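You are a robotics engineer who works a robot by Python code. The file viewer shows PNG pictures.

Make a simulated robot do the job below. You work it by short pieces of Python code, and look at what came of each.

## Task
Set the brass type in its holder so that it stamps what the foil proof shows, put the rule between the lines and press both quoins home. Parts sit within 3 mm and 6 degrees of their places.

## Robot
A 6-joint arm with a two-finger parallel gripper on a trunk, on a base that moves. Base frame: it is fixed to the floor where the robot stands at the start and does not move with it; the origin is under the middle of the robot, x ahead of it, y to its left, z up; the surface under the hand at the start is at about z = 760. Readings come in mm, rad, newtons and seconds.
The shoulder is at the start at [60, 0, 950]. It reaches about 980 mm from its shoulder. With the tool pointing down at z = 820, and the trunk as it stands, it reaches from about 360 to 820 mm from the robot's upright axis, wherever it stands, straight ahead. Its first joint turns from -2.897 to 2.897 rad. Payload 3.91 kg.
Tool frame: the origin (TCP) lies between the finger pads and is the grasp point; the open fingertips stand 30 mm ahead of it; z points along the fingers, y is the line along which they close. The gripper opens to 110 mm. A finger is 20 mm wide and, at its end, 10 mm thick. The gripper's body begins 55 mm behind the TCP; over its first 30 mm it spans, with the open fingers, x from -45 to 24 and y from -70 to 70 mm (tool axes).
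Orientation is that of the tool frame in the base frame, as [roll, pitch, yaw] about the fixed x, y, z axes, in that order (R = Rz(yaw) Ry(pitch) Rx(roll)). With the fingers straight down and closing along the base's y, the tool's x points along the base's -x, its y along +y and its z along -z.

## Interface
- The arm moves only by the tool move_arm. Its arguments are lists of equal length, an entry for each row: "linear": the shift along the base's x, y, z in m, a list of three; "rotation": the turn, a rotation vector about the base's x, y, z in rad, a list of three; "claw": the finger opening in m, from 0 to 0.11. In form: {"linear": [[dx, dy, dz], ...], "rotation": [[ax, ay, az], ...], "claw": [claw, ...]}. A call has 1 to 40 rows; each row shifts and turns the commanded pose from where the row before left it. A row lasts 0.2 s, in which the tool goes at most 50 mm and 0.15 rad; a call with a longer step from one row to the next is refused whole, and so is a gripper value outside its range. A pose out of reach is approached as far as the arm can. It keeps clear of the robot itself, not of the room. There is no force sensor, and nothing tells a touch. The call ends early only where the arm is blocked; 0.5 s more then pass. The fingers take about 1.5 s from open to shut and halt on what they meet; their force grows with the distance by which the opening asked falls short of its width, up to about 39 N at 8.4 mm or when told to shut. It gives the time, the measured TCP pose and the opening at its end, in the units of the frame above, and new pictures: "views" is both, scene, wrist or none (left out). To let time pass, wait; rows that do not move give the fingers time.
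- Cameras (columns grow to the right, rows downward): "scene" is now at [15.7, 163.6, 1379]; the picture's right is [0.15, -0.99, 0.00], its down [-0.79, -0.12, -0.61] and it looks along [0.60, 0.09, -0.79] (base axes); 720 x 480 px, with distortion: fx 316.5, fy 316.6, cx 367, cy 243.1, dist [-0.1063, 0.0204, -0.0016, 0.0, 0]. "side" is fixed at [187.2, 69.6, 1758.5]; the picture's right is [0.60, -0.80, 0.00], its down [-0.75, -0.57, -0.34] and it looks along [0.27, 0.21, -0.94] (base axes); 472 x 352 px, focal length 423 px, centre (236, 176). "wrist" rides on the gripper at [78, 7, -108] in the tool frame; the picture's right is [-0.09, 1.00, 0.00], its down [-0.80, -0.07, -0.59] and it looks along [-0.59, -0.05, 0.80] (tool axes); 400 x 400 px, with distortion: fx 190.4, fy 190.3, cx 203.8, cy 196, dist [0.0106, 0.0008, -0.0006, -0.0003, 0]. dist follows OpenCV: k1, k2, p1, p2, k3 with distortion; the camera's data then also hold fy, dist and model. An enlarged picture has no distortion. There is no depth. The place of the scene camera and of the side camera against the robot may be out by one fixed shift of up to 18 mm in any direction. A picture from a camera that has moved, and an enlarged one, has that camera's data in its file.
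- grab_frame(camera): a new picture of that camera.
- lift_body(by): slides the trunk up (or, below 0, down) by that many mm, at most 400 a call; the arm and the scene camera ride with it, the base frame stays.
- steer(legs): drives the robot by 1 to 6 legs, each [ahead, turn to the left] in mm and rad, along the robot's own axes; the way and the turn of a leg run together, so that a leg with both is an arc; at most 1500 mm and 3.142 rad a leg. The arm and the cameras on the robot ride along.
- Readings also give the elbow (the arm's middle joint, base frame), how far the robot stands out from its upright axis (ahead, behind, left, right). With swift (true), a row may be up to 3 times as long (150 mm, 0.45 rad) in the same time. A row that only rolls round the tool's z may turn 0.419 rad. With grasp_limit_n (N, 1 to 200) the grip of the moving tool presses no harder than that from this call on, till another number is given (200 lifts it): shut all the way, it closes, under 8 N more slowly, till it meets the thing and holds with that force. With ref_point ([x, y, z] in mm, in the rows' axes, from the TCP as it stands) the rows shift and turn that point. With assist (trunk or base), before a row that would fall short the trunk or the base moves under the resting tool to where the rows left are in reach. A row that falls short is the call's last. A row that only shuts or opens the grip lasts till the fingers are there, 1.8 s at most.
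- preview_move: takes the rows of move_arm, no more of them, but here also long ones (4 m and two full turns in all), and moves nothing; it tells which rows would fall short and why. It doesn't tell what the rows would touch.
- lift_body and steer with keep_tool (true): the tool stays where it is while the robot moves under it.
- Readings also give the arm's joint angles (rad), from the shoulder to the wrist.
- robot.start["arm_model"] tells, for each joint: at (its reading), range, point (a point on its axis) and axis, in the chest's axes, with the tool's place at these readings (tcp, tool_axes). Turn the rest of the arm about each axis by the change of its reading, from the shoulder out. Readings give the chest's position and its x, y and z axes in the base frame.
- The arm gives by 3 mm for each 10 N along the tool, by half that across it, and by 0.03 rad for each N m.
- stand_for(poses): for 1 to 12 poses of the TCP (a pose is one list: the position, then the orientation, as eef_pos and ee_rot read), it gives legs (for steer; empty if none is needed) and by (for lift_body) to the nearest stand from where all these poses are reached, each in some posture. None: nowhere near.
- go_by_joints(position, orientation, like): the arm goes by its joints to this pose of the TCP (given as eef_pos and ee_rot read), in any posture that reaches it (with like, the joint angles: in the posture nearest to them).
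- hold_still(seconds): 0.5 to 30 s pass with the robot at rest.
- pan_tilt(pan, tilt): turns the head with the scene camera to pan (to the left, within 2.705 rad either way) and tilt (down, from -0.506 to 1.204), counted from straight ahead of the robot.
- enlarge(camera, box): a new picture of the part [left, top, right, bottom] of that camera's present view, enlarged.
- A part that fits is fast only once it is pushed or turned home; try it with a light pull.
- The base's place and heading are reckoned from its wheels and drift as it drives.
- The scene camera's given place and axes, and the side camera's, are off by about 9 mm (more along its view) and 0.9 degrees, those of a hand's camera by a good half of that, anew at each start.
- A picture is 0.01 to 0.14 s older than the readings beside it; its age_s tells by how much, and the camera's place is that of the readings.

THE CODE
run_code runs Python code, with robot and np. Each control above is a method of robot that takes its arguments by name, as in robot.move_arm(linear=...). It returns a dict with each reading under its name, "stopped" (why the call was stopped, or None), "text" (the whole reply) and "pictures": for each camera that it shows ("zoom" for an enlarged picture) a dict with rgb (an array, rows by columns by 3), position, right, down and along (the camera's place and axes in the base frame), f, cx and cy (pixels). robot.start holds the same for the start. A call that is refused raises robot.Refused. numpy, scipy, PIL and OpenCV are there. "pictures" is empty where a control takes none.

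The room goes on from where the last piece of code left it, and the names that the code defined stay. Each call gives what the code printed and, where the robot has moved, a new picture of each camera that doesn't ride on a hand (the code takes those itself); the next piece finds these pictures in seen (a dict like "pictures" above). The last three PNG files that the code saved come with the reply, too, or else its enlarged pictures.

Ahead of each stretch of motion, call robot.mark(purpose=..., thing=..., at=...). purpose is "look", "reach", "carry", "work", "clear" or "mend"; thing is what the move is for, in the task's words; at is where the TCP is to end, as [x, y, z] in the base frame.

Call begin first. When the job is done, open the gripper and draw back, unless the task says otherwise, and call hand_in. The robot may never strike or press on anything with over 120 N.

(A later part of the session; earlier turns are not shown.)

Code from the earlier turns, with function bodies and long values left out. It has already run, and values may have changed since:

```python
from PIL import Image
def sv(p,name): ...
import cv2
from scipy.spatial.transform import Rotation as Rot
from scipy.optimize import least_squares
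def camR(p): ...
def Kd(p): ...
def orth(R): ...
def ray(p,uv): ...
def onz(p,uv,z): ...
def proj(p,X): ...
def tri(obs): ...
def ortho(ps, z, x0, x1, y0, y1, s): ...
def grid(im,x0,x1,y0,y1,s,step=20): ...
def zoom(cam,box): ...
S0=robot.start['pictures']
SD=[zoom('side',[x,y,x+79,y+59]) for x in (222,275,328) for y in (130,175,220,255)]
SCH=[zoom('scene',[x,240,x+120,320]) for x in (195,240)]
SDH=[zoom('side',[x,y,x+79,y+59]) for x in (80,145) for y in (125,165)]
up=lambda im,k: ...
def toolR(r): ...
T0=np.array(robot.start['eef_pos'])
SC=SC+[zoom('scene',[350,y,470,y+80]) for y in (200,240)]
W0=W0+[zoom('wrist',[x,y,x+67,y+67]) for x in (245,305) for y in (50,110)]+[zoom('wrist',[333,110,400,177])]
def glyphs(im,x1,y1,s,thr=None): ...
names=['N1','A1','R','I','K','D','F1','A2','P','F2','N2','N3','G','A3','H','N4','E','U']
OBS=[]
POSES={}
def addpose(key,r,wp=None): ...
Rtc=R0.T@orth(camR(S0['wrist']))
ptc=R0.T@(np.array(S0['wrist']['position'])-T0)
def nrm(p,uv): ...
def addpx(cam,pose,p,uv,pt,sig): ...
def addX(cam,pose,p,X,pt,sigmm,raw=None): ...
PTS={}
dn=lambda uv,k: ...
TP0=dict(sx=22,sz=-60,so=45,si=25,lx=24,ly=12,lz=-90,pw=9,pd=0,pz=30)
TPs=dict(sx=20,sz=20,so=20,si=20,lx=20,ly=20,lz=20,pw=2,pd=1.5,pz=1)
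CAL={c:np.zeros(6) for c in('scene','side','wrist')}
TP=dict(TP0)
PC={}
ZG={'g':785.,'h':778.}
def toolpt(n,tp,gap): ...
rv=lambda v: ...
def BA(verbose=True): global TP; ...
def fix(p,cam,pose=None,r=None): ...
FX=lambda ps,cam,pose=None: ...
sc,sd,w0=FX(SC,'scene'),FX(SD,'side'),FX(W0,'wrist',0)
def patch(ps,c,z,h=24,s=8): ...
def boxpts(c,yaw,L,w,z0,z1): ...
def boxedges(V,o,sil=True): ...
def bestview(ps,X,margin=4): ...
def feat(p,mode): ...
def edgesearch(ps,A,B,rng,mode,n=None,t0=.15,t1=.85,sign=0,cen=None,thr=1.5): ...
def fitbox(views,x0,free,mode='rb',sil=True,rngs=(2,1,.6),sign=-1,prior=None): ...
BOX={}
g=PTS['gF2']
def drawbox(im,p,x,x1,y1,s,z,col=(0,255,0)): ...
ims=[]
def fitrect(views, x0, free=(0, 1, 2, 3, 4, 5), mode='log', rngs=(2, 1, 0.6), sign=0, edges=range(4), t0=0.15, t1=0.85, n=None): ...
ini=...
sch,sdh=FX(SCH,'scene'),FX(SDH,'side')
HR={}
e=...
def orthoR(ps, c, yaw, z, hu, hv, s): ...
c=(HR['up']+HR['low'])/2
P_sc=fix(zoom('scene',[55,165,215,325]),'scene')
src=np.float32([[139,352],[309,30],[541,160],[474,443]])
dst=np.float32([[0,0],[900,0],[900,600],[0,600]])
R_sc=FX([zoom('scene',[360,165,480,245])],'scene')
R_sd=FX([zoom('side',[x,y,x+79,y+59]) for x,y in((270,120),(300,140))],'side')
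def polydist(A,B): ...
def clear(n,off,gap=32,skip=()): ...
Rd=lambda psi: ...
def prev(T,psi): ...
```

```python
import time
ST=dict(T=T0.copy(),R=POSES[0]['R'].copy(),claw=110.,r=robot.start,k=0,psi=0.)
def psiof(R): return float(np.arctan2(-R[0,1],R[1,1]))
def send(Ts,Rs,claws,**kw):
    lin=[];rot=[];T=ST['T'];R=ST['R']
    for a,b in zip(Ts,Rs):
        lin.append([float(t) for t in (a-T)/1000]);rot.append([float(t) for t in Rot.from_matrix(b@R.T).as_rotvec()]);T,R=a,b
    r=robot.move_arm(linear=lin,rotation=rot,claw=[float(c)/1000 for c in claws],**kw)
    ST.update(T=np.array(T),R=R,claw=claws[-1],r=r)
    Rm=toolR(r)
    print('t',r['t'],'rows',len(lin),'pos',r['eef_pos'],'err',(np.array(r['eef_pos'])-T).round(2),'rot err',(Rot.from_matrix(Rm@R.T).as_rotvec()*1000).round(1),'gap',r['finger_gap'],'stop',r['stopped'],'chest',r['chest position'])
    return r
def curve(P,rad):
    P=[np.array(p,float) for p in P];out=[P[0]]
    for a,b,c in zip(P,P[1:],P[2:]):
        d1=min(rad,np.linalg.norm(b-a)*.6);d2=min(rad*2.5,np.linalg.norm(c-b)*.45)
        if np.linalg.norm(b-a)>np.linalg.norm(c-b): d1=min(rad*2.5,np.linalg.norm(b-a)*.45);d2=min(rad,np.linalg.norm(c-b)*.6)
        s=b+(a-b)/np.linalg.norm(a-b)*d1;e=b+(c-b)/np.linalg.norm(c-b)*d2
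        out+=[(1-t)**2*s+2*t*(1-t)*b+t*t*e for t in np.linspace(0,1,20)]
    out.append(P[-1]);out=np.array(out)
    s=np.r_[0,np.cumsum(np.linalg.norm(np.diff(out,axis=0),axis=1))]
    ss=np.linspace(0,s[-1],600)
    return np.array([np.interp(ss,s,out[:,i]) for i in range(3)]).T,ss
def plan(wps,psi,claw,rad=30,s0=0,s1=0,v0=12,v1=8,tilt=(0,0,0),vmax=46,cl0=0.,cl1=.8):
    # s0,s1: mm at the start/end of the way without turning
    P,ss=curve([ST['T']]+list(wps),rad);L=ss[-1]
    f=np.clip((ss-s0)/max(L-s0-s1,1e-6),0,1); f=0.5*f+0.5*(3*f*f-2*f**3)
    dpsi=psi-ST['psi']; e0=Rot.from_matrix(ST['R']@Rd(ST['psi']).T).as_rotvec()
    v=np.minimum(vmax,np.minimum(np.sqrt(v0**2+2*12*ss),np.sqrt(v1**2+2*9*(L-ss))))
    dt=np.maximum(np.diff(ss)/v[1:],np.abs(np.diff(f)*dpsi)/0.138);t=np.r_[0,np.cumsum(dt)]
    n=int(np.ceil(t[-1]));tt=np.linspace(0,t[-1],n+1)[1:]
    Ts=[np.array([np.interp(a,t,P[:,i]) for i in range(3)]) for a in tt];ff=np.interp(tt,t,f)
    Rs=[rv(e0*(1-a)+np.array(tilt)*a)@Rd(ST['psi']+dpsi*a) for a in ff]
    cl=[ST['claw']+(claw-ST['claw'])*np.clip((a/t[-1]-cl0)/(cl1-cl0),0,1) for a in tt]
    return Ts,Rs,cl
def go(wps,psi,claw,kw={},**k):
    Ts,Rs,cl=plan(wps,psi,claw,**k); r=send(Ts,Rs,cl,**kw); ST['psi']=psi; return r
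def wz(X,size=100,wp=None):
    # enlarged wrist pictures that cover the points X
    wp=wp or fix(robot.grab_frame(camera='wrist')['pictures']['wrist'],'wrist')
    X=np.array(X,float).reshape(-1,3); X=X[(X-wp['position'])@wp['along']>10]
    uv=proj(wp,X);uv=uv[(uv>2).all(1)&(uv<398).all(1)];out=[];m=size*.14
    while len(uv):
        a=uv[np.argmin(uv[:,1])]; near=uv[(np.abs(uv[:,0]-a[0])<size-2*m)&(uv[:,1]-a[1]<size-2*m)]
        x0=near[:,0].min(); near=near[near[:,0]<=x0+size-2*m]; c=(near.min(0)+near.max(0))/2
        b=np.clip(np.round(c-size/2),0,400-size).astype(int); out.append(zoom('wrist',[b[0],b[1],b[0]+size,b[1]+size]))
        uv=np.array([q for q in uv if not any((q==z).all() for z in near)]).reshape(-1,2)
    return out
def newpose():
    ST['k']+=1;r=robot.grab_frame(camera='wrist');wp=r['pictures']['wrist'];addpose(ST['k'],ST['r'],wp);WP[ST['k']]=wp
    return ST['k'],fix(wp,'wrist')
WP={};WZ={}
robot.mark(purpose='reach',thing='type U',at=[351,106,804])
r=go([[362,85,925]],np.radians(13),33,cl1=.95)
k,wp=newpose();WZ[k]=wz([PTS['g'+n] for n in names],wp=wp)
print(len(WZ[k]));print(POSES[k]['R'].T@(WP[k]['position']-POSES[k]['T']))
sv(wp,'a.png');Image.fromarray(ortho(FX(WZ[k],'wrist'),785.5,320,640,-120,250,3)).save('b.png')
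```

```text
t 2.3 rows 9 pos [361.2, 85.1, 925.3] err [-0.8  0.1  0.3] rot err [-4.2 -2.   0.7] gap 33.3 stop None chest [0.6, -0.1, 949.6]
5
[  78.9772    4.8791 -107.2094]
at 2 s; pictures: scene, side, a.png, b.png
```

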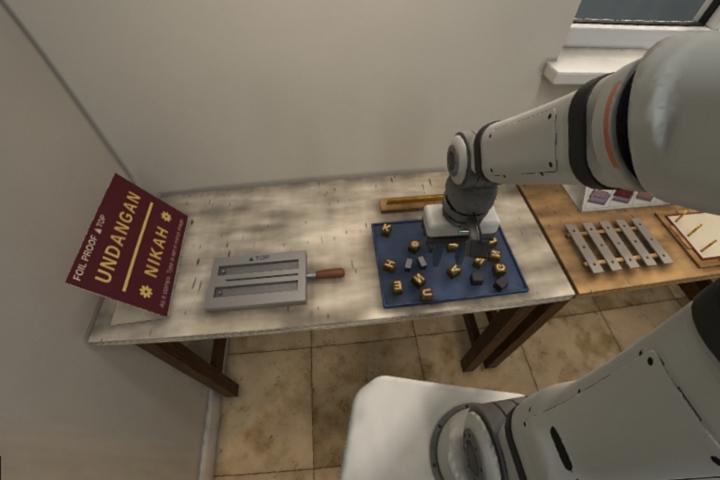

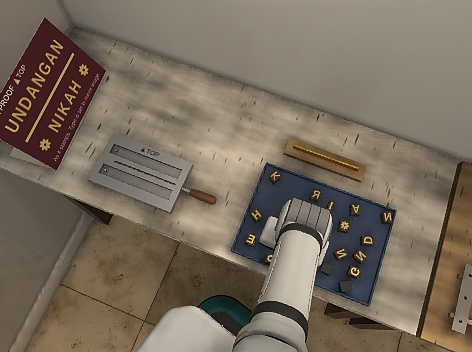

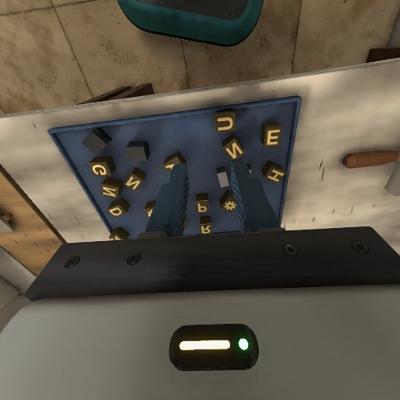

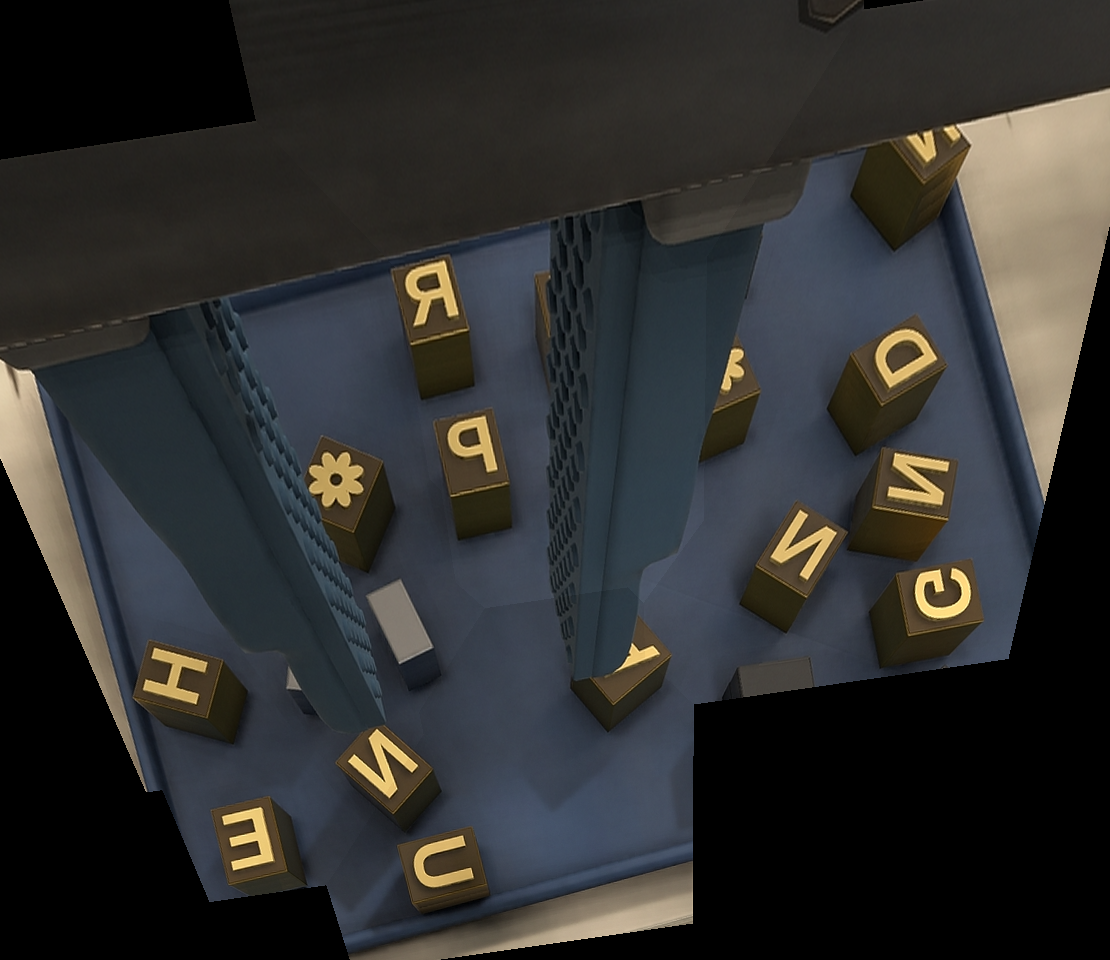

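```python
print(ST['r']['text'])
r=robot.grab_frame(camera='wrist');print(r.keys());print(r['text'])
for p in (WP[1],WZ[1][0],r['pictures']['wrist']): print({k:v for k,v in p.items() if k in('position','right','down','along','age_s')})
print(Rot.from_matrix(POSES[1]['R']@toolR(ST['r']).T).as_rotvec()*1000)
print(toolR(ST['r']).T@(WP[1]['position']-POSES[1]['T']))
def gobs(ps,cam,pose,ns,amin=.85,tol=6,verbose=True):
    out={}
    for n in ns:
        g=PTS['g'+n]; p=bestview(ps,g+np.array([[10,0,0],[-10,0,0],[0,10,0],[0,-10,0]]),1) 
        if bestview(ps,g,5) is None: continue
        im=ortho([p] if p else ps,g[2],g[0]-20,g[0]+20,g[1]-20,g[1]+20,6)
        q,m=glyphs(im,g[0]+20,g[1]+20,6)
        if not len(q): continue
        q=q[np.argmin(np.linalg.norm(q[:,:2]-g[:2],axis=1))]
        if np.linalg.norm(q[:2]-g[:2])>tol: continue
        out[n]=(q,p or ps[0])
        if verbose: print(n,(q[:2]-g[:2]).round(2),'area',q[2].round(0),AREA.get(n))
    return out
AREA={}
AREA={n:round(v[0][2]) for n,v in gobs(sd,'side',0,names,verbose=False).items()}
o=gobs(FX(WZ[1],'wrist'),'wrist',1,names)
```

```text
t: 2.3
eef_pos: [361.2, 85.1, 925.3]
ee_rot: [-3.137, 0.001, -2.914]
finger_gap: 33.3
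joint angles: [-0.276, -0.059, 0.0, 2.37, -0.005, 0.831, 0.052]
elbow: [75.3, 4.9, 1349.6]
joints allow a turn about the tool's z of: [2.967, -2.967]
trunk travel left (down, up): [-375.0, 235.0]
robot x, y, heading: [1.1, -2.8, -0.001]
stands out: [416.0, 260.0, 263.0, 263.0]
chest position: [0.6, -0.1, 949.6]
chest axes: [[1.0, 0.0, 0.0], [0.0, 1.0, 0.0], [0.0, 0.0, 1.0]]
head pan, tilt: [0.147, 0.918]
dict_keys(['stopped', 'text', 'taken', 'pictures'])
taken
{'position': array([ 282.9,   72.7, 1032.4]), 'right': array([-0.1383,  0.9904, -0.0047]), 'down': array([0.7959, 0.1139, 0.5946]), 'along': array([ 0.5895,  0.0785, -0.804 ]), 'age_s': 0.045}
{'position': array([ 282.9,   72.7, 1032.4]), 'right': array([-0.1383,  0.9904, -0.0047]), 'down': array([0.7959, 0.1139, 0.5946]), 'along': array([ 0.5895,  0.0785, -0.804 ]), 'age_s': 0.045}
{'position': array([ 282.9,   72.7, 1032.4]), 'right': array([-0.1383,  0.9904, -0.0047]), 'down': array([0.7959, 0.1139, 0.5946]), 'along': array([ 0.5895,  0.0785, -0.804 ]), 'age_s': 0.045}
[-0.5074 -0.1687 -2.0023]
[  78.9715    5.0945 -107.2036]
N1 [-1.77 -5.03] area 54.0 150
R [ 3.8  -3.55] area 173.0 156
P [ 3.06 -3.67] area 139.0 127
F2 [ 2.95 -3.14] area 200.0 192
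N3 [ 2.55 -4.97] area 170.0 156
G [ 2.32 -5.47] area 160.0 151
H [ 2.17 -2.44] area 153.0 146
N4 [ 1.72 -3.13] area 169.0 162
E [ 1.5  -2.77] area 160.0 148
U [ 1.38 -3.41] area 138.0 135
at 2 s; pictures: none, as the robot has not moved
```

```python
def glyph2(im,x1,y1,s):
    q,m=glyphs(im,x1,y1,s)
    f=im.astype(float);v=f[...,0]*.4+f[...,1]*.6
    n,lab,st,c=cv2.connectedComponentsWithStats(m);out=[]
    for i in range(1,n):
        a=st[i,4]/s/s
        if not(30<a<260 and max(st[i,2:4])/s<30): continue
        mm=lab==i;t=np.percentile(v[mm],65);w=np.clip((v/t-0.72)/0.16,0,1)*mm
        yy,xx=np.nonzero(mm);w=w[mm]
        out.append((x1-(yy*w).sum()/w.sum()/s,y1-(xx*w).sum()/w.sum()/s,w.sum()/s/s))
    return np.array(out)
def gobs(ps,ns,tol=8):
    out={}
    for n in ns:
        g=PTS['g'+n]; p=bestview(ps,g+np.array([[10,0,0],[-10,0,0],[0,10,0],[0,-10,0]]),1) 
        if bestview(ps,g,5) is None: continue
        q=glyph2(ortho([p] if p else ps,g[2],g[0]-22,g[0]+22,g[1]-22,g[1]+22,6),g[0]+22,g[1]+22,6)
        if not len(q): continue
        q=q[np.argmin(np.linalg.norm(q[:,:2]-g[:2],axis=1))]
        if np.linalg.norm(q[:2]-g[:2])<tol: out[n]=q
    return out
def syn(p,k):
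    q={a:b for a,b in p.items() if not a.startswith('_f')};P=POSES[k];q['position']=P['T']+P['R']@ptc;q['right'],q['down'],q['along']=(P['R']@Rtc).T;return q
def FW(ps,k): return [fix(syn(p,k),'wrist',k) for p in ps]
def addpose(key,r,wp):
    Ra=toolR(r);Rb=orth(camR(wp))@Rtc.T
    POSES[key]=dict(T=np.array(r['eef_pos'],float),R=orth(Ra+Rb),gap=r['finger_gap'],Ra=Ra,Rb=Rb,cam=np.array(wp['position']),cT=ST['T'].copy(),cR=ST['R'].copy(),q=r['joint angles'])
addpose(1,ST['r'],WP[1])
def newpose():
    ST['k']+=1;k=ST['k'];wp=robot.grab_frame(camera='wrist')['pictures']['wrist'];addpose(k,ST['r'],wp);WP[k]=wp
    return k,FW([wp],k)[0]
def addg(ps,cam,k,ns,sig=.15):
    o=gobs(ps,ns);used=[]
    for n,q in o.items():
        if n in AREA and not(.86<q[2]/AREA[n]<1.16): continue
        addX(cam,k,ps[0],[q[0],q[1],PTS['g'+n][2]],'g'+n,sig,raw=ps[0]['raw']);used.append((n,round(q[2]/AREA[n],2)))
    print(cam,k,used)
AREA={n:q[2] for n,q in gobs(sd,names).items()}
OBS=[o for o in OBS if o['pt'][0]!='g']
addg(sd,'side',0,names);addg(sc,'scene',0,names);addg(w0,'wrist',0,[n for n in names if n!='I']);addg(FW(WZ[1],1),'wrist',1,names)
PSIG=(0.6,0.002)
BA()
p=zoom('scene',[410,205,510,272]);F1sc=p;Image.fromarray(up(p['rgb'],1.5)).save('a.png')
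F1w=[zoom('wrist',[150,145,217,212]),zoom('wrist',[205,140,272,207])]
Image.fromarray(up(np.hstack([p['rgb'] for p in F1w]),1.5)).save('b.png')
def tw(k,X): 
    P=POSES[k];c=PC.get(k,np.zeros(6));return P['T']+c[:3]+np.array(X)@(rv(c[3:])@P['R']).T
for n in('t_so+','t_si+','t_si-','t_led','t_p++','t_p+-','t_p-+','t_p--'):
    X=tw(1,toolpt(n,TP,33.3));print(n,proj(fix(F1sc,'scene'),X)*1.5,[proj(q,X)*1.5 for q in FW(F1w,1)])
```

```text
side 0 [('N1', np.float64(1.0)), ('A1', np.float64(1.0)), ('R', np.float64(1.0)), ('I', np.float64(1.0)), ('K', np.float64(1.0)), ('D', np.float64(1.0)), ('F1', np.float64(1.0)), ('A2', np.float64(1.0)), ('P', np.float64(1.0)), ('F2', np.float64(1.0)), ('N2', np.float64(1.0)), ('N3', np.float64(1.0)), ('G', np.float64(1.0)), ('A3', np.float64(1.0)), ('H', np.float64(1.0)), ('N4', np.float64(1.0)), ('E', np.float64(1.0)), ('U', np.float64(1.0))]
scene 0 [('N1', np.float64(0.99)), ('A1', np.float64(0.99)), ('R', np.float64(0.98)), ('I', np.float64(0.97)), ('K', np.float64(0.98)), ('D', np.float64(0.98)), ('F1', np.float64(0.98)), ('A2', np.float64(0.98)), ('P', np.float64(0.98)), ('F2', np.float64(0.99)), ('N2', np.float64(0.98)), ('N3', np.float64(0.99)), ('G', np.float64(0.96)), ('A3', np.float64(0.98)), ('H', np.float64(0.98)), ('N4', np.float64(0.99)), ('E', np.float64(0.98)), ('U', np.float64(0.98))]
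wrist 0 [('N1', np.float64(1.01)), ('A1', np.float64(1.01)), ('R', np.float64(1.0)), ('K', np.float64(1.0)), ('D', np.float64(0.99)), ('F1', np.float64(1.0)), ('A2', np.float64(1.0)), ('P', np.float64(1.01)), ('F2', np.float64(1.0)), ('N2', np.float64(1.0)), ('N3', np.float64(1.01)), ('G', np.float64(0.99)), ('A3', np.float64(1.0)), ('H', np.float64(1.0)), ('N4', np.float64(1.02)), ('E', np.float64(0.98)), ('U', np.float64(1.01))]
wrist 1 [('R', np.float64(1.03)), ('D', np.float64(1.02)), ('P', np.float64(1.04)), ('F2', np.float64(1.02)), ('N2', np.float64(1.02)), ('N3', np.float64(1.02)), ('G', np.float64(1.0)), ('H', np.float64(1.02)), ('N4', np.float64(1.03)), ('E', np.float64(1.03)), ('U', np.float64(1.01))]
cost 14.686029606191866 297
scene [-12.3876  -2.977   -2.8385  -0.0015  -0.0127  -0.0055] sd [1.4427 1.1599 2.1393 0.0013 0.0017 0.0017]
side [-3.1231 -6.417  18.7781 -0.0121 -0.0062 -0.0011] sd [1.3932 1.8811 2.9005 0.0019 0.0013 0.0021]
wrist [-4.4161  1.2877  5.7726 -0.0021 -0.0007 -0.003 ] sd [0.1963 0.6653 1.0594 0.002  0.0015 0.0014]
{'sx': np.float64(23.16), 'sz': np.float64(-64.27), 'so': np.float64(46.02), 'si': np.float64(25.25), 'lx': np.float64(24.41), 'ly': np.float64(6.53), 'lz': np.float64(-88.24), 'pw': np.float64(9.49), 'pd': np.float64(0.79), 'pz': np.float64(29.72)} {'g': np.float64(787.9524295359018), 'h': np.float64(781.6518500401655)} {'g': np.float64(1.3942899250437986), 'h': np.float64(1.5579402157128235)}
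pose 0 [-0.1077  0.0369  0.3557 -0.0007 -0.0005 -0.0001]
pose 1 [ 0.0929 -0.0871 -0.3339 -0.0001  0.0004  0.    ]
gD [517.0049 -45.9928 787.9397] [0.8222 0.5641 1.4016]
gU [351.115  105.0819 787.9696] [0.6363 0.6778 1.3969]
h0 [346.8154 580.7838 781.6496] [1.3862 2.327  1.5646]
('scene', 0) 40 rms 0.117 []
('side', 0) 35 rms 0.075 []
('wrist', 0) 26 rms 0.047 []
('wrist', 1) 11 rms 0.017 []
t_so+ [[232.7326 396.8878]] [array([[1871.8563,  912.698 ]]), array([[1379.5563,  957.248 ]])]
t_si+ [[369.8962 388.4038]] [array([[1257.9336,  944.0355]]), array([[765.6336, 988.5855]])]
t_si- [[701.8913 367.8687]] [array([[-146.3705, 1015.7177]]), array([[-638.6705, 1060.2677]])]
t_led [[531.0931 285.9382]] [array([[ 835.1255, 1775.866 ]]), array([[ 342.8255, 1820.416 ]])]
t_p++ [[297.3661 651.1312]] [array([[728.4861, 132.8852]]), array([[236.1861, 177.4352]])]
t_p+- [[494.0464 638.4682]] [array([[318.8933, 164.2289]]), array([[-173.4067,  208.7789]])]
t_p-+ [[275.6083 562.1205]] [array([[728.2684, 323.3884]]), array([[235.9684, 367.9384]])]
t_p-- [[468.523  549.8708]] [array([[348.022 , 350.2845]]), array([[-144.278 ,  394.8345]])]
at 2 s; pictures: a.png, b.png
```

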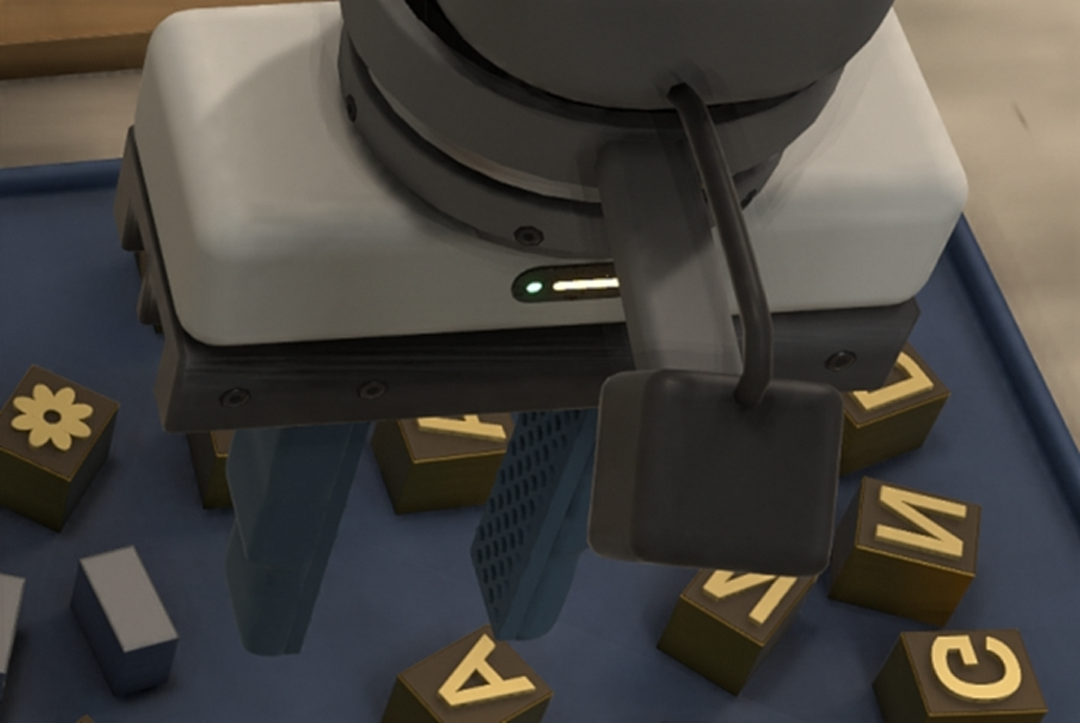

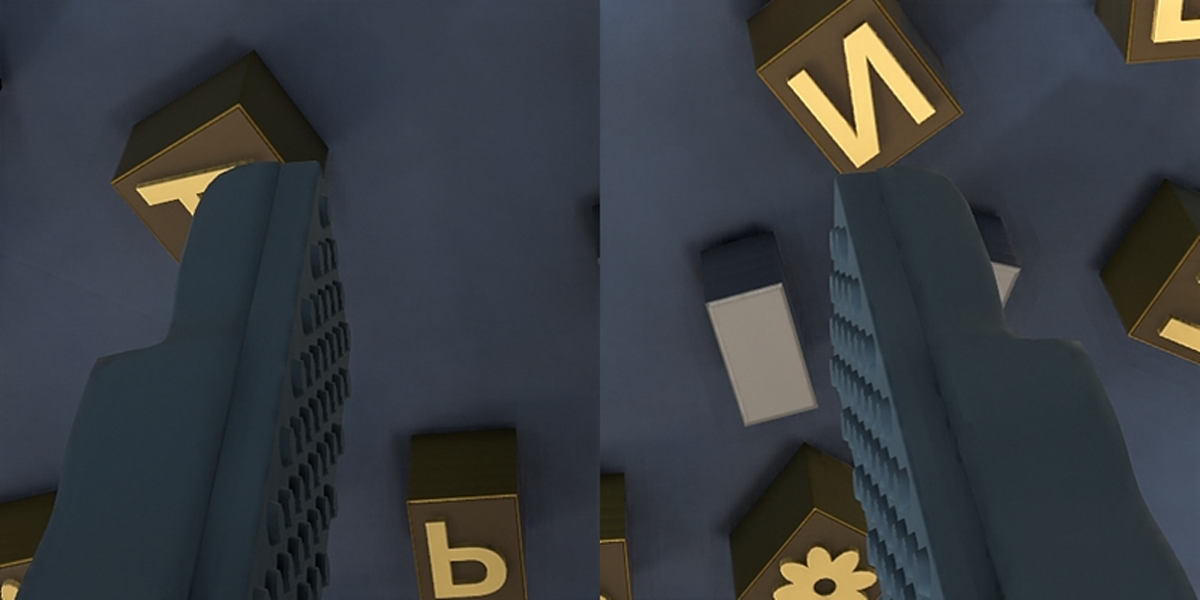

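```python
for uv,pt,s in [((235,397),'t_so+',1),((372,390),'t_si+',1),((841,360),'t_so-',1),((534,287),'t_led',1),((300,652),'t_p++',2),((497,639),'t_p+-',2),((472,550),'t_p--',2)]:
    addpx('scene',1,F1sc,dn(uv,1.5),pt,s)
addpx('wrist',1,syn(F1w[0],1),dn((320,162),1.5),'t_p+-',2);addpx('wrist',1,syn(F1w[1],1),dn((235,174),1.5),'t_p++',2)
def addg(ps,cam,k,ns,sig=.15):
    o=gobs(ps,ns);used=[]
    for n,q in o.items():
        if n in AREA and not(.93<q[2]/AREA[n]<1.12): continue
        addX(cam,k,ps[0],[q[0],q[1],PTS['g'+n][2]],'g'+n,sig,raw=ps[0]['raw']);used.append(n)
    print(cam,k,used)
BA(False);print(ZG,PTS['gU'])
r=go([[351.3,104.7,836]],np.radians(14.5),33)
k,wp=newpose();WZ[k]=wz([PTS['g'+n] for n in ['U','N4','E','H','A3','G']],wp=wp,size=110)
addg(FW(WZ[k],k),'wrist',k,['U','N4','E','H','A3','G']);BA()
print(POSES[k]['R'].T@(WP[k]['position']-POSES[k]['T']));sv(wp,'a.png')
```

```text
{'g': np.float64(787.7513073835246), 'h': np.float64(781.4490567394831)} [351.2154 105.2503 787.7685]
t 3.7 rows 5 pos [351.4, 106.4, 835.0] err [ 0.1  1.7 -1. ] rot err [ 1.8  3.6 -0.5] gap 33.3 stop None chest [0.8, 0.1, 949.6]
wrist 2 ['U', 'N4', 'E', 'A3', 'G']
cost 17.082643823541492 331
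scene [-12.4463  -3.1209  -2.3756  -0.0017  -0.0123  -0.0055] sd [1.0357 1.0725 1.6014 0.0012 0.0014 0.0015]
side [-3.0016 -6.6831 19.3524 -0.0125 -0.0061 -0.0011] sd [1.1841 1.618  2.1616 0.0016 0.0012 0.0018]
wrist [-4.4001  1.3287  5.948  -0.002  -0.0006 -0.0029] sd [0.1759 0.6504 0.9215 0.0018 0.0013 0.0013]
{'sx': np.float64(23.03), 'sz': np.float64(-64.14), 'so': np.float64(46.04), 'si': np.float64(25.26), 'lx': np.float64(24.33), 'ly': np.float64(6.54), 'lz': np.float64(-88.13), 'pw': np.float64(9.54), 'pd': np.float64(0.73), 'pz': np.float64(29.72)} {'g': np.float64(787.9290445571598), 'h': np.float64(781.6155294002247)} {'g': np.float64(1.195008816869624), 'h': np.float64(1.3671172279476145)}
pose 0 [-0.0744  0.0309  0.3007 -0.001  -0.0003 -0.    ]
pose 1 [ 0.0541 -0.436  -0.3012  0.0005  0.0004  0.0004]
pose 2 [ 0.0039  0.3415  0.0209 -0.     -0.0001 -0.0005]
gD [516.9975 -46.0771 787.9147] [0.6672 0.5028 1.2011]
gU [351.1949 104.9049 787.9518] [0.4713 0.4584 1.1982]
h0 [346.9126 580.3153 781.6131] [1.1435 1.5519 1.3747]
('scene', 0) 40 rms 0.118 []
('side', 0) 35 rms 0.085 []
('wrist', 0) 26 rms 0.049 []
('wrist', 1) 13 rms 0.052 []
('scene', 1) 7 rms 0.136 []
('wrist', 2) 5 rms 0.022 []
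[  79.241     7.9042 -107.0959]
at 4 s; pictures: scene, side, a.png
```

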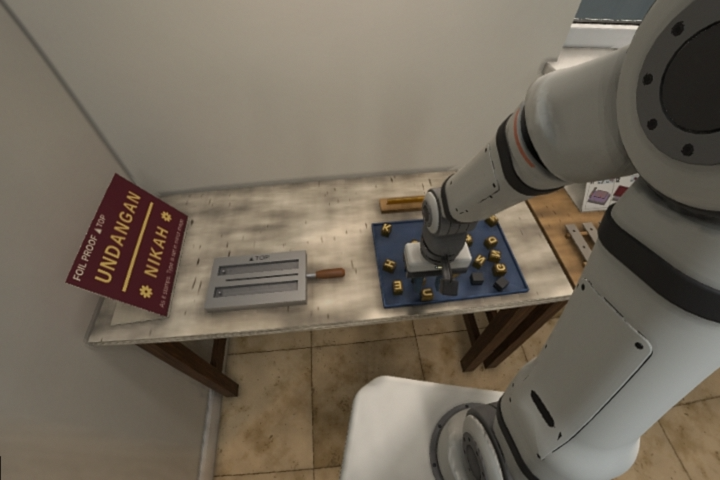

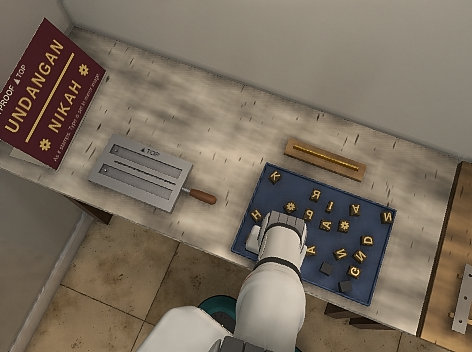

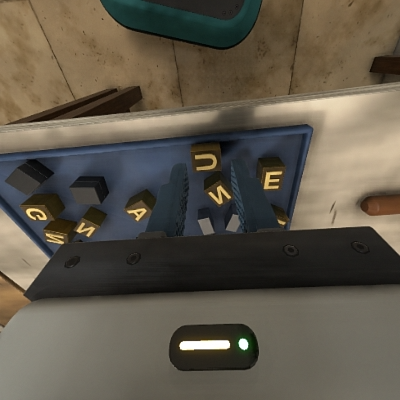

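```python
def refit(ns=None,extra=[]):
    global sc,sd,w0,sch,sdh
    sc,sd,w0=FX(SC,'scene'),FX(SD,'side'),FW(W0,0); sch,sdh=FX(SCH,'scene'),FX(SDH,'side')
    dz=ZG['g']-REF['z']; 
    for n in BOX:
        x=BOX[n].copy()
        near=n if n in names else min(names,key=lambda m:np.linalg.norm(REF[m][:2]-x[:2]))
        x[:2]+=PTS['g'+near][:2]-REF[near][:2];x[5:]+=dz
        if n in names: BOX[n],e,k=fitbox([sd,sc,w0] if n!='I' else [sd,sc],x,range(7),rngs=(1,.6))
        else:
            y,e,k=fitrect([sd,sc,w0],np.r_[x[:5],x[6]],sign=-1,rngs=(1.5,.7));BOX[n]=np.r_[y[:5],x[5],y[5]]
    REF['z']=ZG['g']
    for n in names: REF[n]=PTS['g'+n].copy()
    for n,ids in (('up',[0,1,2,3]),('slot',[4,5,6,7]),('low',[8,9,10,11])):
        P=np.array([PTS['h%d'%i] for i in ids]);c=P.mean(0)
        HR[n],e,k=fitrect([sch,sdh],[c[0],c[1],np.radians(15.25),np.linalg.norm(P[0]-P[3]),np.linalg.norm(P[0]-P[1]),c[2]],rngs=(1,.6))
REF={'z':785.49}
for n,v in dict(N1=(593.4,-53),A1=(565.6,16.5),R=(539.5,109.9),I=(535.8,67.2),K=(518.3,216),D=(518.1,-45.4),F1=(515.7,16),A2=(492.4,50.1),P=(489.9,95.9),F2=(477.4,141.2),N2=(477.7,-50.5),N3=(456,-12.8),G=(439.8,-58.5),A3=(420.9,46.2),H=(412.7,194.3),N4=(383.9,125.6),E=(359.4,169.2),U=(350.9,106.8)).items(): REF[n]=np.array(v)
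refit()
for n,x in BOX.items(): print(n,x[:2].round(2),np.degrees(x[2]).round(1),x[3:].round(2))
for n,x in HR.items(): print(n,x[:2].round(2),np.degrees(x[2]).round(2),x[3:].round(2))
ZB=np.mean([BOX[n][5] for n in names]);print(ZB,np.mean([BOX[n][6] for n in names]))
tgt=np.r_[BOX['U'][:2],ZB+12.5+30]
err=np.array(ST['r']['eef_pos'])-ST['T']
r=go([tgt-err*[1,1,0.5]],BOX['U'][2]+np.pi/2,33);print(tgt,r['joint angles'])
```

```text
N1 [591.85 -53.71] 38.6 [ 25.25  19.78 765.61 786.39]
A1 [563.58  14.9 ] -145.0 [ 25.04  20.64 765.55 786.16]
R [537.18 108.56] 14.7 [ 24.95  19.52 765.85 786.6 ]
I [535.03  65.31] 13.0 [ 25.04  11.42 764.98 785.78]
K [516.78 211.39] 168.1 [ 25.1   19.76 765.64 786.55]
D [517.96 -45.77] -58.8 [ 24.93  19.68 765.37 786.13]
F1 [514.64  14.82] 23.4 [ 25.18  21.66 765.79 786.57]
A2 [491.09  49.26] 106.9 [ 25.04  20.4  765.88 787.09]
P [486.95  94.83] 13.1 [ 24.84  19.53 765.94 786.91]
F2 [476.76 139.01] -22.3 [ 25.11  21.78 765.66 786.2 ]
N2 [477.02 -51.15] 80.6 [ 25.31  19.67 765.47 786.66]
N3 [455.68 -13.61] -31.9 [ 25.32  19.72 765.53 786.18]
G [439.69 -59.27] -79.0 [ 25.08  20.96 765.52 786.6 ]
A3 [420.15  45.25] 130.6 [ 25.23  20.52 765.99 787.12]
H [412.53 191.61] 74.3 [ 25.36  19.78 765.62 786.18]
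N4 [383.85 123.57] 48.7 [ 25.11  19.63 765.84 786.75]
E [359.13 168.12] 13.3 [ 25.23  19.68 765.73 786.96]
U [351.4  104.54] -75.4 [ 25.47  19.8  766.19 786.24]
S1 [422.43 149.13] -5.4 [ 25.33  12.69 765.44 783.59]
S2 [432.75 118.99] 25.9 [ 25.31  12.78 765.44 783.51]
Q1 [408.63  -6.33] 99.1 [ 23.32  20.06 765.44 784.99]
Q2 [402.16 -60.49] -43.4 [ 23.57  19.94 765.44 784.67]
up [358.82 487.47] 15.28 [ 26.21 186.32 781.5 ]
slot [334.66 469.48] 15.29 [  4.72 164.   781.63]
low [304.73 472.74] 15.27 [ 26.24 186.38 781.48]
765.6758309389442 786.5041413485501
t 4.5 rows 2 pos [350.6, 103.8, 807.5] err [-0.7   0.96 -1.18] rot err [ 2.7  3.8 -3.7] gap 33.3 stop None chest [0.7, -0.1, 949.7]
[351.3999 104.5393 808.1758] [-0.339, 0.209, 0.0, 2.503, 0.009, 0.431, 0.079]
at 5 s; pictures: scene, side
```

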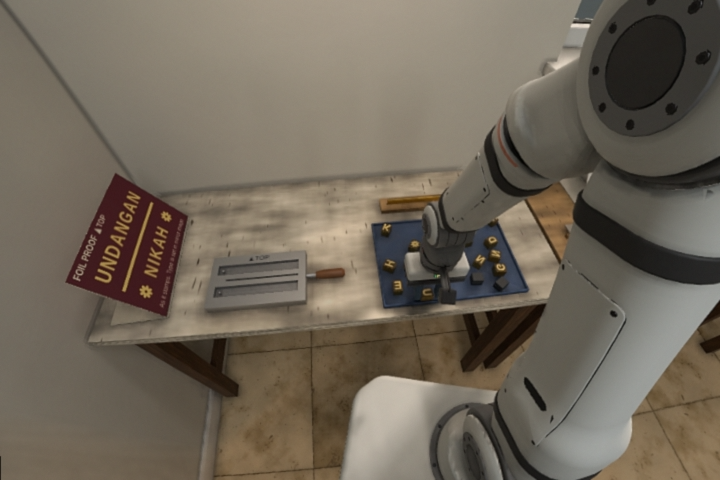

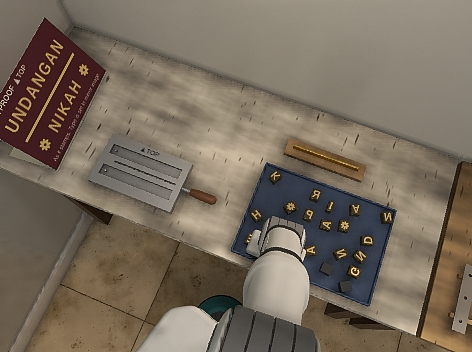

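```python
k,wp=newpose();WZ[k]=wz([PTS['g'+n] for n in ['U','N4','E','A3']],wp=wp,size=110)
addg(FW(WZ[k],k),'wrist',k,['U','E','A3']);BA(False);print(PC[k],ZG)
def grip(c): return send([ST['T']],[ST['R']],[c])
r=grip(19)
def HF():
    c=(HR['up']+HR['low'])/2;u=np.array([np.cos(c[2]),np.sin(c[2])]);v=np.array([-u[1],u[0]]);return c,u,v
def hpos(line,d):
    c,u,v=HF();x=HR[line];return x[:2]+v*(d-x[4]/2)
c,u,v=HF()
p=hpos('up',12)
robot.mark(purpose='carry',thing='type U',at=[*map(float,p),814])
r=go([np.r_[ST['T'][:2],868],np.r_[p,868]],c[2]+np.pi/2,19,s0=15,s1=0)
k,wp=newpose();sv(wp,'a.png');print(r['joint angles'])
HZ=wz([tw(k,[0,0,35])]+[PTS['h%d'%i] for i in range(15)]+[np.r_[hpos(l,d),781] for l in('up','low') for d in (30,60,90)],wp=wp,size=100);WZ[k]=HZ;print(len(HZ))
Image.fromarray(orthoR(FW(HZ,k),c,c[2],c[5],70,115,5)).save('b.png')
sv(bestview(FW(HZ,k),tw(k,[0,0,33])),'c.png')
```

```text
wrist 3 ['E']
[-0.1001  0.1454  0.0268  0.0001  0.      0.0001] {'g': np.float64(787.9452808293773), 'h': np.float64(781.6248539729705)}
t 5.7 rows 1 pos [350.6, 103.8, 807.5] err [-0.7   0.96 -1.18] rot err [ 2.7  3.8 -3.7] gap 24.6 stop None chest [0.6, -0.1, 949.7]
t 9.2 rows 15 pos [379.6, 409.5, 867.5] err [-0.6   0.32 -0.5 ] rot err [ 0.4 -1.5  2.2] gap 24.6 stop None chest [0.8, 0.0, 949.6]
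[-0.909, 0.471, 0.0, 1.822, 0.0, 0.848, -0.93]
4
at 9 s; pictures: scene, side, a.png, b.png, c.png
```

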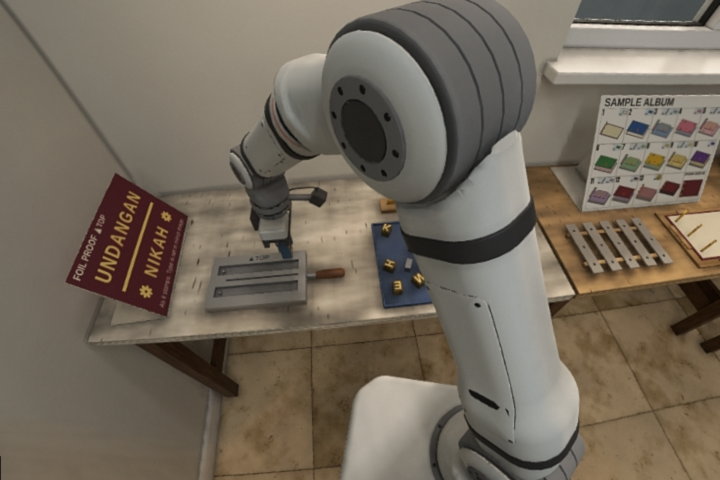

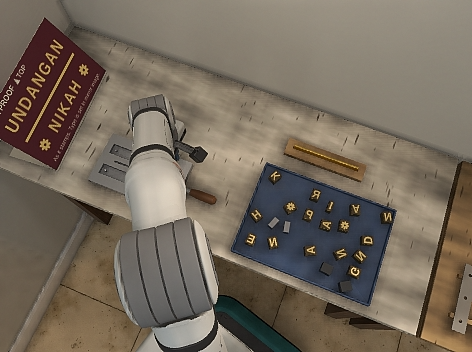

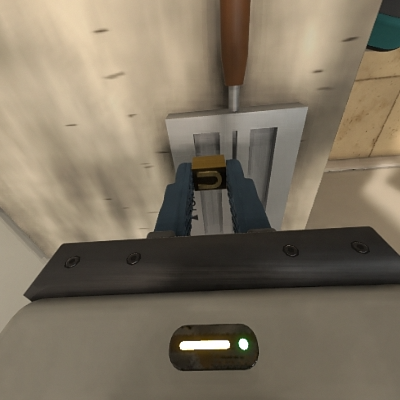

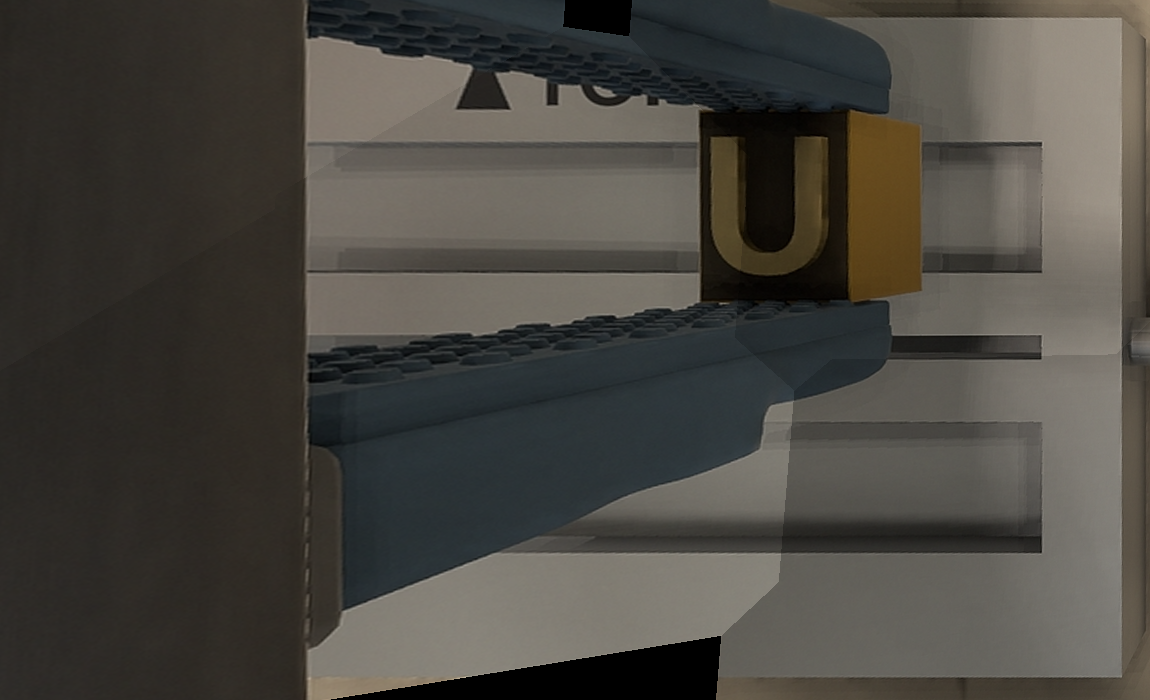

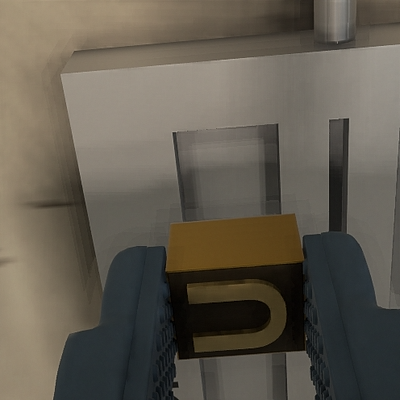

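```python
c,u,v=HF()
HP=np.array([c[0],c[1],c[2],c[5],26.22,186.35,28.04,4.72,164.]) # x,y,yaw,z,W,L,pitch,Ws,Ls
def hedges(H):
    W,L,P,Ws,Ls=H[4:]
    # axis(0:u const,1:v const), value, from, to, outward sign
    E=[]
    for cu,w,l in((P,W,L),(-P,W,L),(0,Ws,Ls)):
        a,b=-L/2,-L/2+l
        E+=[(0,cu+w/2,a,b,1),(0,cu-w/2,a,b,-1),(1,a,cu-w/2,cu+w/2,-1),(1,b,cu-w/2,cu+w/2,1)]
    return E
def h2w(uv_,H=None,dz=0):
    H=HP if H is None else H;uv_=np.array(uv_,float);cs,sn=np.cos(H[2]),np.sin(H[2])
    return np.stack([H[0]+uv_[...,0]*cs-uv_[...,1]*sn,H[1]+uv_[...,0]*sn+uv_[...,1]*cs,np.full(uv_.shape[:-1],H[3]+dz)],-1)
def w2h(X,H=None):
    H=HP if H is None else H;X=np.array(X,float);d=X[...,:3]-np.array([H[0],H[1],H[3]]);cs,sn=np.cos(H[2]),np.sin(H[2])
    return np.stack([d[...,0]*cs+d[...,1]*sn,-d[...,0]*sn+d[...,1]*cs,d[...,2]],-1)
def feat(p,mode):
    k='_f'+mode
    if k not in p:
        f=p['rgb'].astype(np.float32)
        if mode=='rb': f=np.clip((f[...,0]-f[...,2])/(f[...,0]+f[...,2]+10),-.3,.3)[...,None]*200
        elif mode=='sat': f=((f[...,0]-f[...,2])/(f[...,0]+f[...,2]+10))[...,None]*200
        elif mode=='log': f=np.log(f+15)*60
        p[k]=cv2.GaussianBlur(f,(0,0),0.8).reshape(f.shape)
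    return p[k]
def greyish(p,uv):
    q=p['rgb'][int(np.clip(round(uv[1]),0,p['rgb'].shape[0]-1)),int(np.clip(round(uv[0]),0,p['rgb'].shape[1]-1))].astype(float)
    s=(q[0]-q[2])/(q[0]+q[2]+10);return -0.03<s<0.17,q.mean()
def hobs(ps,rng=1.5,wrist=True,skip=None):
    out=[]
    for i,(ax,val,a,b,sg) in enumerate(hedges(HP)):
        mk=lambda t,o=0:h2w([val+o,t] if ax==0 else [t,val+o])
        A,B=mk(a),mk(b);cen=mk((a+b)/2,-sg*1.5);L=b-a;m=min(2/L,.35)
        n=max(2,int(L/(5 if ax==0 else 3)))
        for t in np.linspace(m,1-m,n):
            X=A+(B-A)*t
            if skip and skip(i,X): continue
            if wrist:
                cc=(X-ps[0]['position'])@camR(ps[0])
                if cc[2]<0 or cc[1]/cc[2]>0.19-0.05*cc[0]/cc[2]: continue
            for q in edgesearch(ps,A,B,rng,'lin',n=1,t0=t,t1=t,sign=1,cen=mk(a+L*t,-sg*1.5),thr=2.0):
                p,_,uv_,nn,s=q
                g1,b1=greyish(p,uv_+nn*(0.8*s+2));g2,b2=greyish(p,uv_-nn*0.3*s)
                if g1 and g2 and b1>50: out.append((i,nrm(p,uv_)))
    return out
EOBS={}
def adde(ps,cam,k,sig=.15,**kw):
    o=hobs(ps,wrist=cam=='wrist',**kw);raw=ps[0]['raw']
    EOBS[(cam,k)]=dict(pos=np.array(raw['position'],float),R=orth(camR(raw)),e=np.array([a for a,b in o]),n=np.array([[*b,1] for a,b in o]),sig=sig)
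    print(cam,k,np.bincount(EOBS[(cam,k)]['e'],minlength=12))
def eres(E,pos,Rc,H):
    d=E['n']@Rc.T;X=pos+d*((H[3]-pos[2])/d[:,2])[:,None];h=w2h(X,H);ed=np.array(hedges(H))[E['e']]
    return np.where(ed[:,0]==0,h[:,0],h[:,1])-ed[:,1]
OBS=[o for o in OBS if o['pt'][0]!='h'];ZG.pop('h',None)
PSIG=(0.35,0.0015)
def campose(cam,pos,R,cal,ps,pc):
    c=cal[cam];p=pos+R@c[:3];Rc=R@rv(c[3:])
    if cam=='wrist': dR=rv(pc[3:]);p=ps['T']+pc[:3]+dR@(p-ps['T']);Rc=dR@Rc
    return p,Rc
def BA(verbose=True):
    global TP,HP
    pk=sorted({o['pt'] for o in OBS if not o['pt'].startswith('t_')}); ks=sorted({o['pose'] for o in OBS}|{k for _,k in EOBS}); tk=list(TP0); zk=list(ZG)
    x0=np.concatenate([CAL[c] for c in('scene','side','wrist')]+[HP]+[[TP[k] for k in tk]]+[[ZG[k] for k in zk]]+[PC.get(k,np.zeros(6)) for k in ks]+[PTS[k] for k in pk])
    def unpack(x):
        cal=dict(scene=x[0:6],side=x[6:12],wrist=x[12:18]);H=x[18:27];i=27
        tp=dict(zip(tk,x[i:i+len(tk)]));i+=len(tk)
        zg=dict(zip(zk,x[i:i+len(zk)]));i+=len(zk)
        pc=dict(zip(ks,x[i:i+6*len(ks)].reshape(-1,6)));i+=6*len(ks)
        return cal,tp,zg,pc,dict(zip(pk,x[i:].reshape(-1,3))),H
    groups={}
    for o in OBS: groups.setdefault((o['cam'],o['pose']),[]).append(o)
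    GN={k:(np.array([o['n'] for o in v]),np.array([o['sig'] for o in v])[:,None]) for k,v in groups.items()}
    def res(x,det=False):
        cal,tp,zg,pc,P,H=unpack(x); out=[];D={}
        for (cam,pose),os_ in groups.items():
            o=os_[0];ps=POSES[pose];T=ps['T']+pc[pose][:3];R=rv(pc[pose][3:])@ps['R']
            pos,Rc=campose(cam,o['pos'],o['R'],cal,ps,pc[pose])
            X=np.array([T+R@toolpt(q['pt'],tp,ps['gap']) if q['pt'][:2]=='t_' else P[q['pt']] for q in os_])
            cc=(X-pos)@Rc; n,s=GN[(cam,pose)]; e=(cc[:,:2]/cc[:,2:]-n)
            out.append((e/s).ravel())
            if det: D[(cam,pose)]=(e*cc[:,2:]).ravel()
        for (cam,pose),E in EOBS.items():
            e=eres(E,*campose(cam,E['pos'],E['R'],cal,POSES[pose],pc[pose]),H);z=e/0.2
            out.append(np.sign(z)*np.sqrt(np.log1p(z*z))*0.2/E['sig'])
            if det: D[(cam,pose,'e')]=e
        if det: return D
        for c,sp,sr in(('scene',12,.012),('side',12,.012),('wrist',4,.007)): out+= [cal[c][:3]/sp,cal[c][3:]/sr]
        out.append([(tp[k]-TP0[k])/TPs[k] for k in tk])
        for k in ks: out+=[pc[k][:3]/PSIG[0],pc[k][3:]/PSIG[1]]
        out.append([(P[k][2]-zg[k[0]])/0.15 for k in pk if k[0] in zg])
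        return np.concatenate(out)
    s=least_squares(res,x0,x_scale='jac',loss='soft_l1',f_scale=2.0,max_nfev=25)
    cal,tp,zg,pc,P,HP=unpack(s.x); CAL.update(cal);TP=tp;ZG.update(zg);PC.update(pc);PTS.update(P)
    if verbose:
        sd_=unpack(np.sqrt(np.diag(np.linalg.pinv(s.jac.T@s.jac))))
        print('cost',round(s.cost,1),len(s.fun))
        for c in cal: print(c,cal[c],'sd',sd_[0][c])
        print({k:round(float(v),2) for k,v in tp.items()},zg);print('H',HP,sd_[5])
        for k in ks: print('pose',k,pc[k][:3].round(2),(pc[k][3:]*1e3).round(1))
        print({k:round(float(np.median(np.abs(e))),3) for k,e in res(s.x,True).items()})
adde(sch,'scene',0,sig=.3);adde(sdh,'side',0,sig=.3);adde(FW(WZ[4],4),'wrist',4,rng=1.8)
BA();adde(FW(WZ[4],4),'wrist',4,rng=.8);BA()
# held piece, in the tool frame
def intool(ps,k):
    P=POSES[k];c=PC.get(k,np.zeros(6));T=P['T']+c[:3];R=rv(c[3:])@P['R'];F=np.diag([1.,-1,-1]);out=[]
    for p in ps:
        q=dict(p);q['position']=F@R.T@(p['position']-T)
        for a in('right','down','along'): q[a]=F@R.T@p[a]
        out.append(q)
    return out   # frame: x tool, y=-tool y, z up
B4=zoom('wrist',[175,140,242,207])
def drawV(im,p,V,k,col=(0,255,0)):
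    uv_=(proj(p,V)+.5)*k-.5
    for a,b in boxedges(V,p['position'],False): cv2.line(im,tuple(int(round(16*t)) for t in uv_[a]),tuple(int(round(16*t)) for t in uv_[b]),col,1,cv2.LINE_AA,4)
pt=intool(FW([B4],4),4)[0]
im=np.clip(up(pt['rgb'],2.5)*1.6,0,255).astype(np.uint8);drawV(im,pt,boxpts([-0.9,0],np.pi/2,25.1,19.7,-41.8,-21),2.5);Image.fromarray(im).save('a.png')
```

```text
scene 0 [37 37  8  8 37 37  8  8 32 32  2  2]
side 0 [37 37  8  8 37 37  8  8 32 32  2  2]
wrist 4 [19 19  8  0 11 22  8  0  9  6  2  0]
cost 28.9 870
scene [-12.5546  -3.1073  -2.128   -0.0016  -0.012   -0.005 ] sd [0.6759 0.9102 0.9702 0.001  0.001  0.0009]
side [-2.9994 -6.7061 19.4057 -0.0123 -0.0059 -0.0005] sd [0.9662 1.2989 1.2368 0.0013 0.001  0.0011]
wrist [-4.3661  1.2737  6.0724 -0.0022 -0.0008 -0.0025] sd [0.1411 0.624  0.8693 0.0013 0.001  0.001 ]
{'sx': 23.0, 'sz': -64.02, 'so': 46.05, 'si': 25.26, 'lx': 24.32, 'ly': 6.54, 'lz': -88.02, 'pw': 9.53, 'pd': 0.71, 'pz': 29.77} {'g': np.float64(787.6871514285377)}
H [332.2432 480.2934   0.266  781.2072  26.2426 186.3926  28.0353   4.7716 164.2768] [0.3809 0.4432 0.0011 1.1041 0.0439 0.2274 0.0383 0.0472 0.2474]
pose 0 [-0.06 -0.04  0.17] [-0.8 -0.2 -0.2]
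pose 1 [ 0.14 -0.42 -0.36] [0.5 0.4 0.2]
pose 2 [ 0.09  0.31 -0.02] [ 0.3 -0.  -0.3]
pose 3 [-0.08  0.14  0.03] [0.1 0.  0.1]
pose 4 [-0.1  -0.04  0.15] [ 0.2 -0.1 -0.1]
{('scene', 0): 0.045, ('side', 0): 0.021, ('wrist', 0): 0.04, ('wrist', 1): 0.018, ('scene', 1): 0.057, ('wrist', 2): 0.015, ('wrist', 3): 0.016, ('scene', 0, 'e'): 0.05, ('side', 0, 'e'): 0.025, ('wrist', 4, 'e'): 0.018}
wrist 4 [19 19  8  0 11 22  8  0 10  6  2  0]
cost 26.0 871
scene [-12.5589  -3.1002  -2.1317  -0.0015  -0.012   -0.005 ] sd [0.6759 0.9102 0.9703 0.001  0.001  0.0009]
side [-3.0091 -6.6991 19.3981 -0.0123 -0.0059 -0.0005] sd [0.9662 1.2989 1.2369 0.0013 0.001  0.0011]
wrist [-4.3651  1.2678  6.0712 -0.0022 -0.0008 -0.0026] sd [0.1412 0.624  0.8693 0.0013 0.001  0.001 ]
{'sx': 23.0, 'sz': -64.02, 'so': 46.05, 'si': 25.26, 'lx': 24.33, 'ly': 6.55, 'lz': -88.02, 'pw': 9.53, 'pd': 0.71, 'pz': 29.77} {'g': np.float64(787.6854312614525)}
H [332.2483 480.2994   0.266  781.2016  26.2436 186.3948  28.0356   4.7777 164.2788] [0.381  0.4432 0.0011 1.1042 0.0438 0.2274 0.0383 0.0464 0.2474]
pose 0 [-0.06 -0.04  0.17] [-0.8 -0.1 -0.2]
pose 1 [ 0.14 -0.42 -0.36] [0.5 0.4 0.2]
pose 2 [ 0.09  0.31 -0.02] [ 0.3 -0.  -0.3]
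pose 3 [-0.08  0.14  0.03] [0.1 0.  0.1]
pose 4 [-0.1  -0.04  0.15] [ 0.3 -0.2 -0.1]
{('scene', 0): 0.045, ('side', 0): 0.021, ('wrist', 0): 0.04, ('wrist', 1): 0.017, ('scene', 1): 0.058, ('wrist', 2): 0.014, ('wrist', 3): 0.016, ('scene', 0, 'e'): 0.051, ('side', 0, 'e'): 0.025, ('wrist', 4, 'e'): 0.019}
at 9 s; pictures: a.png
```

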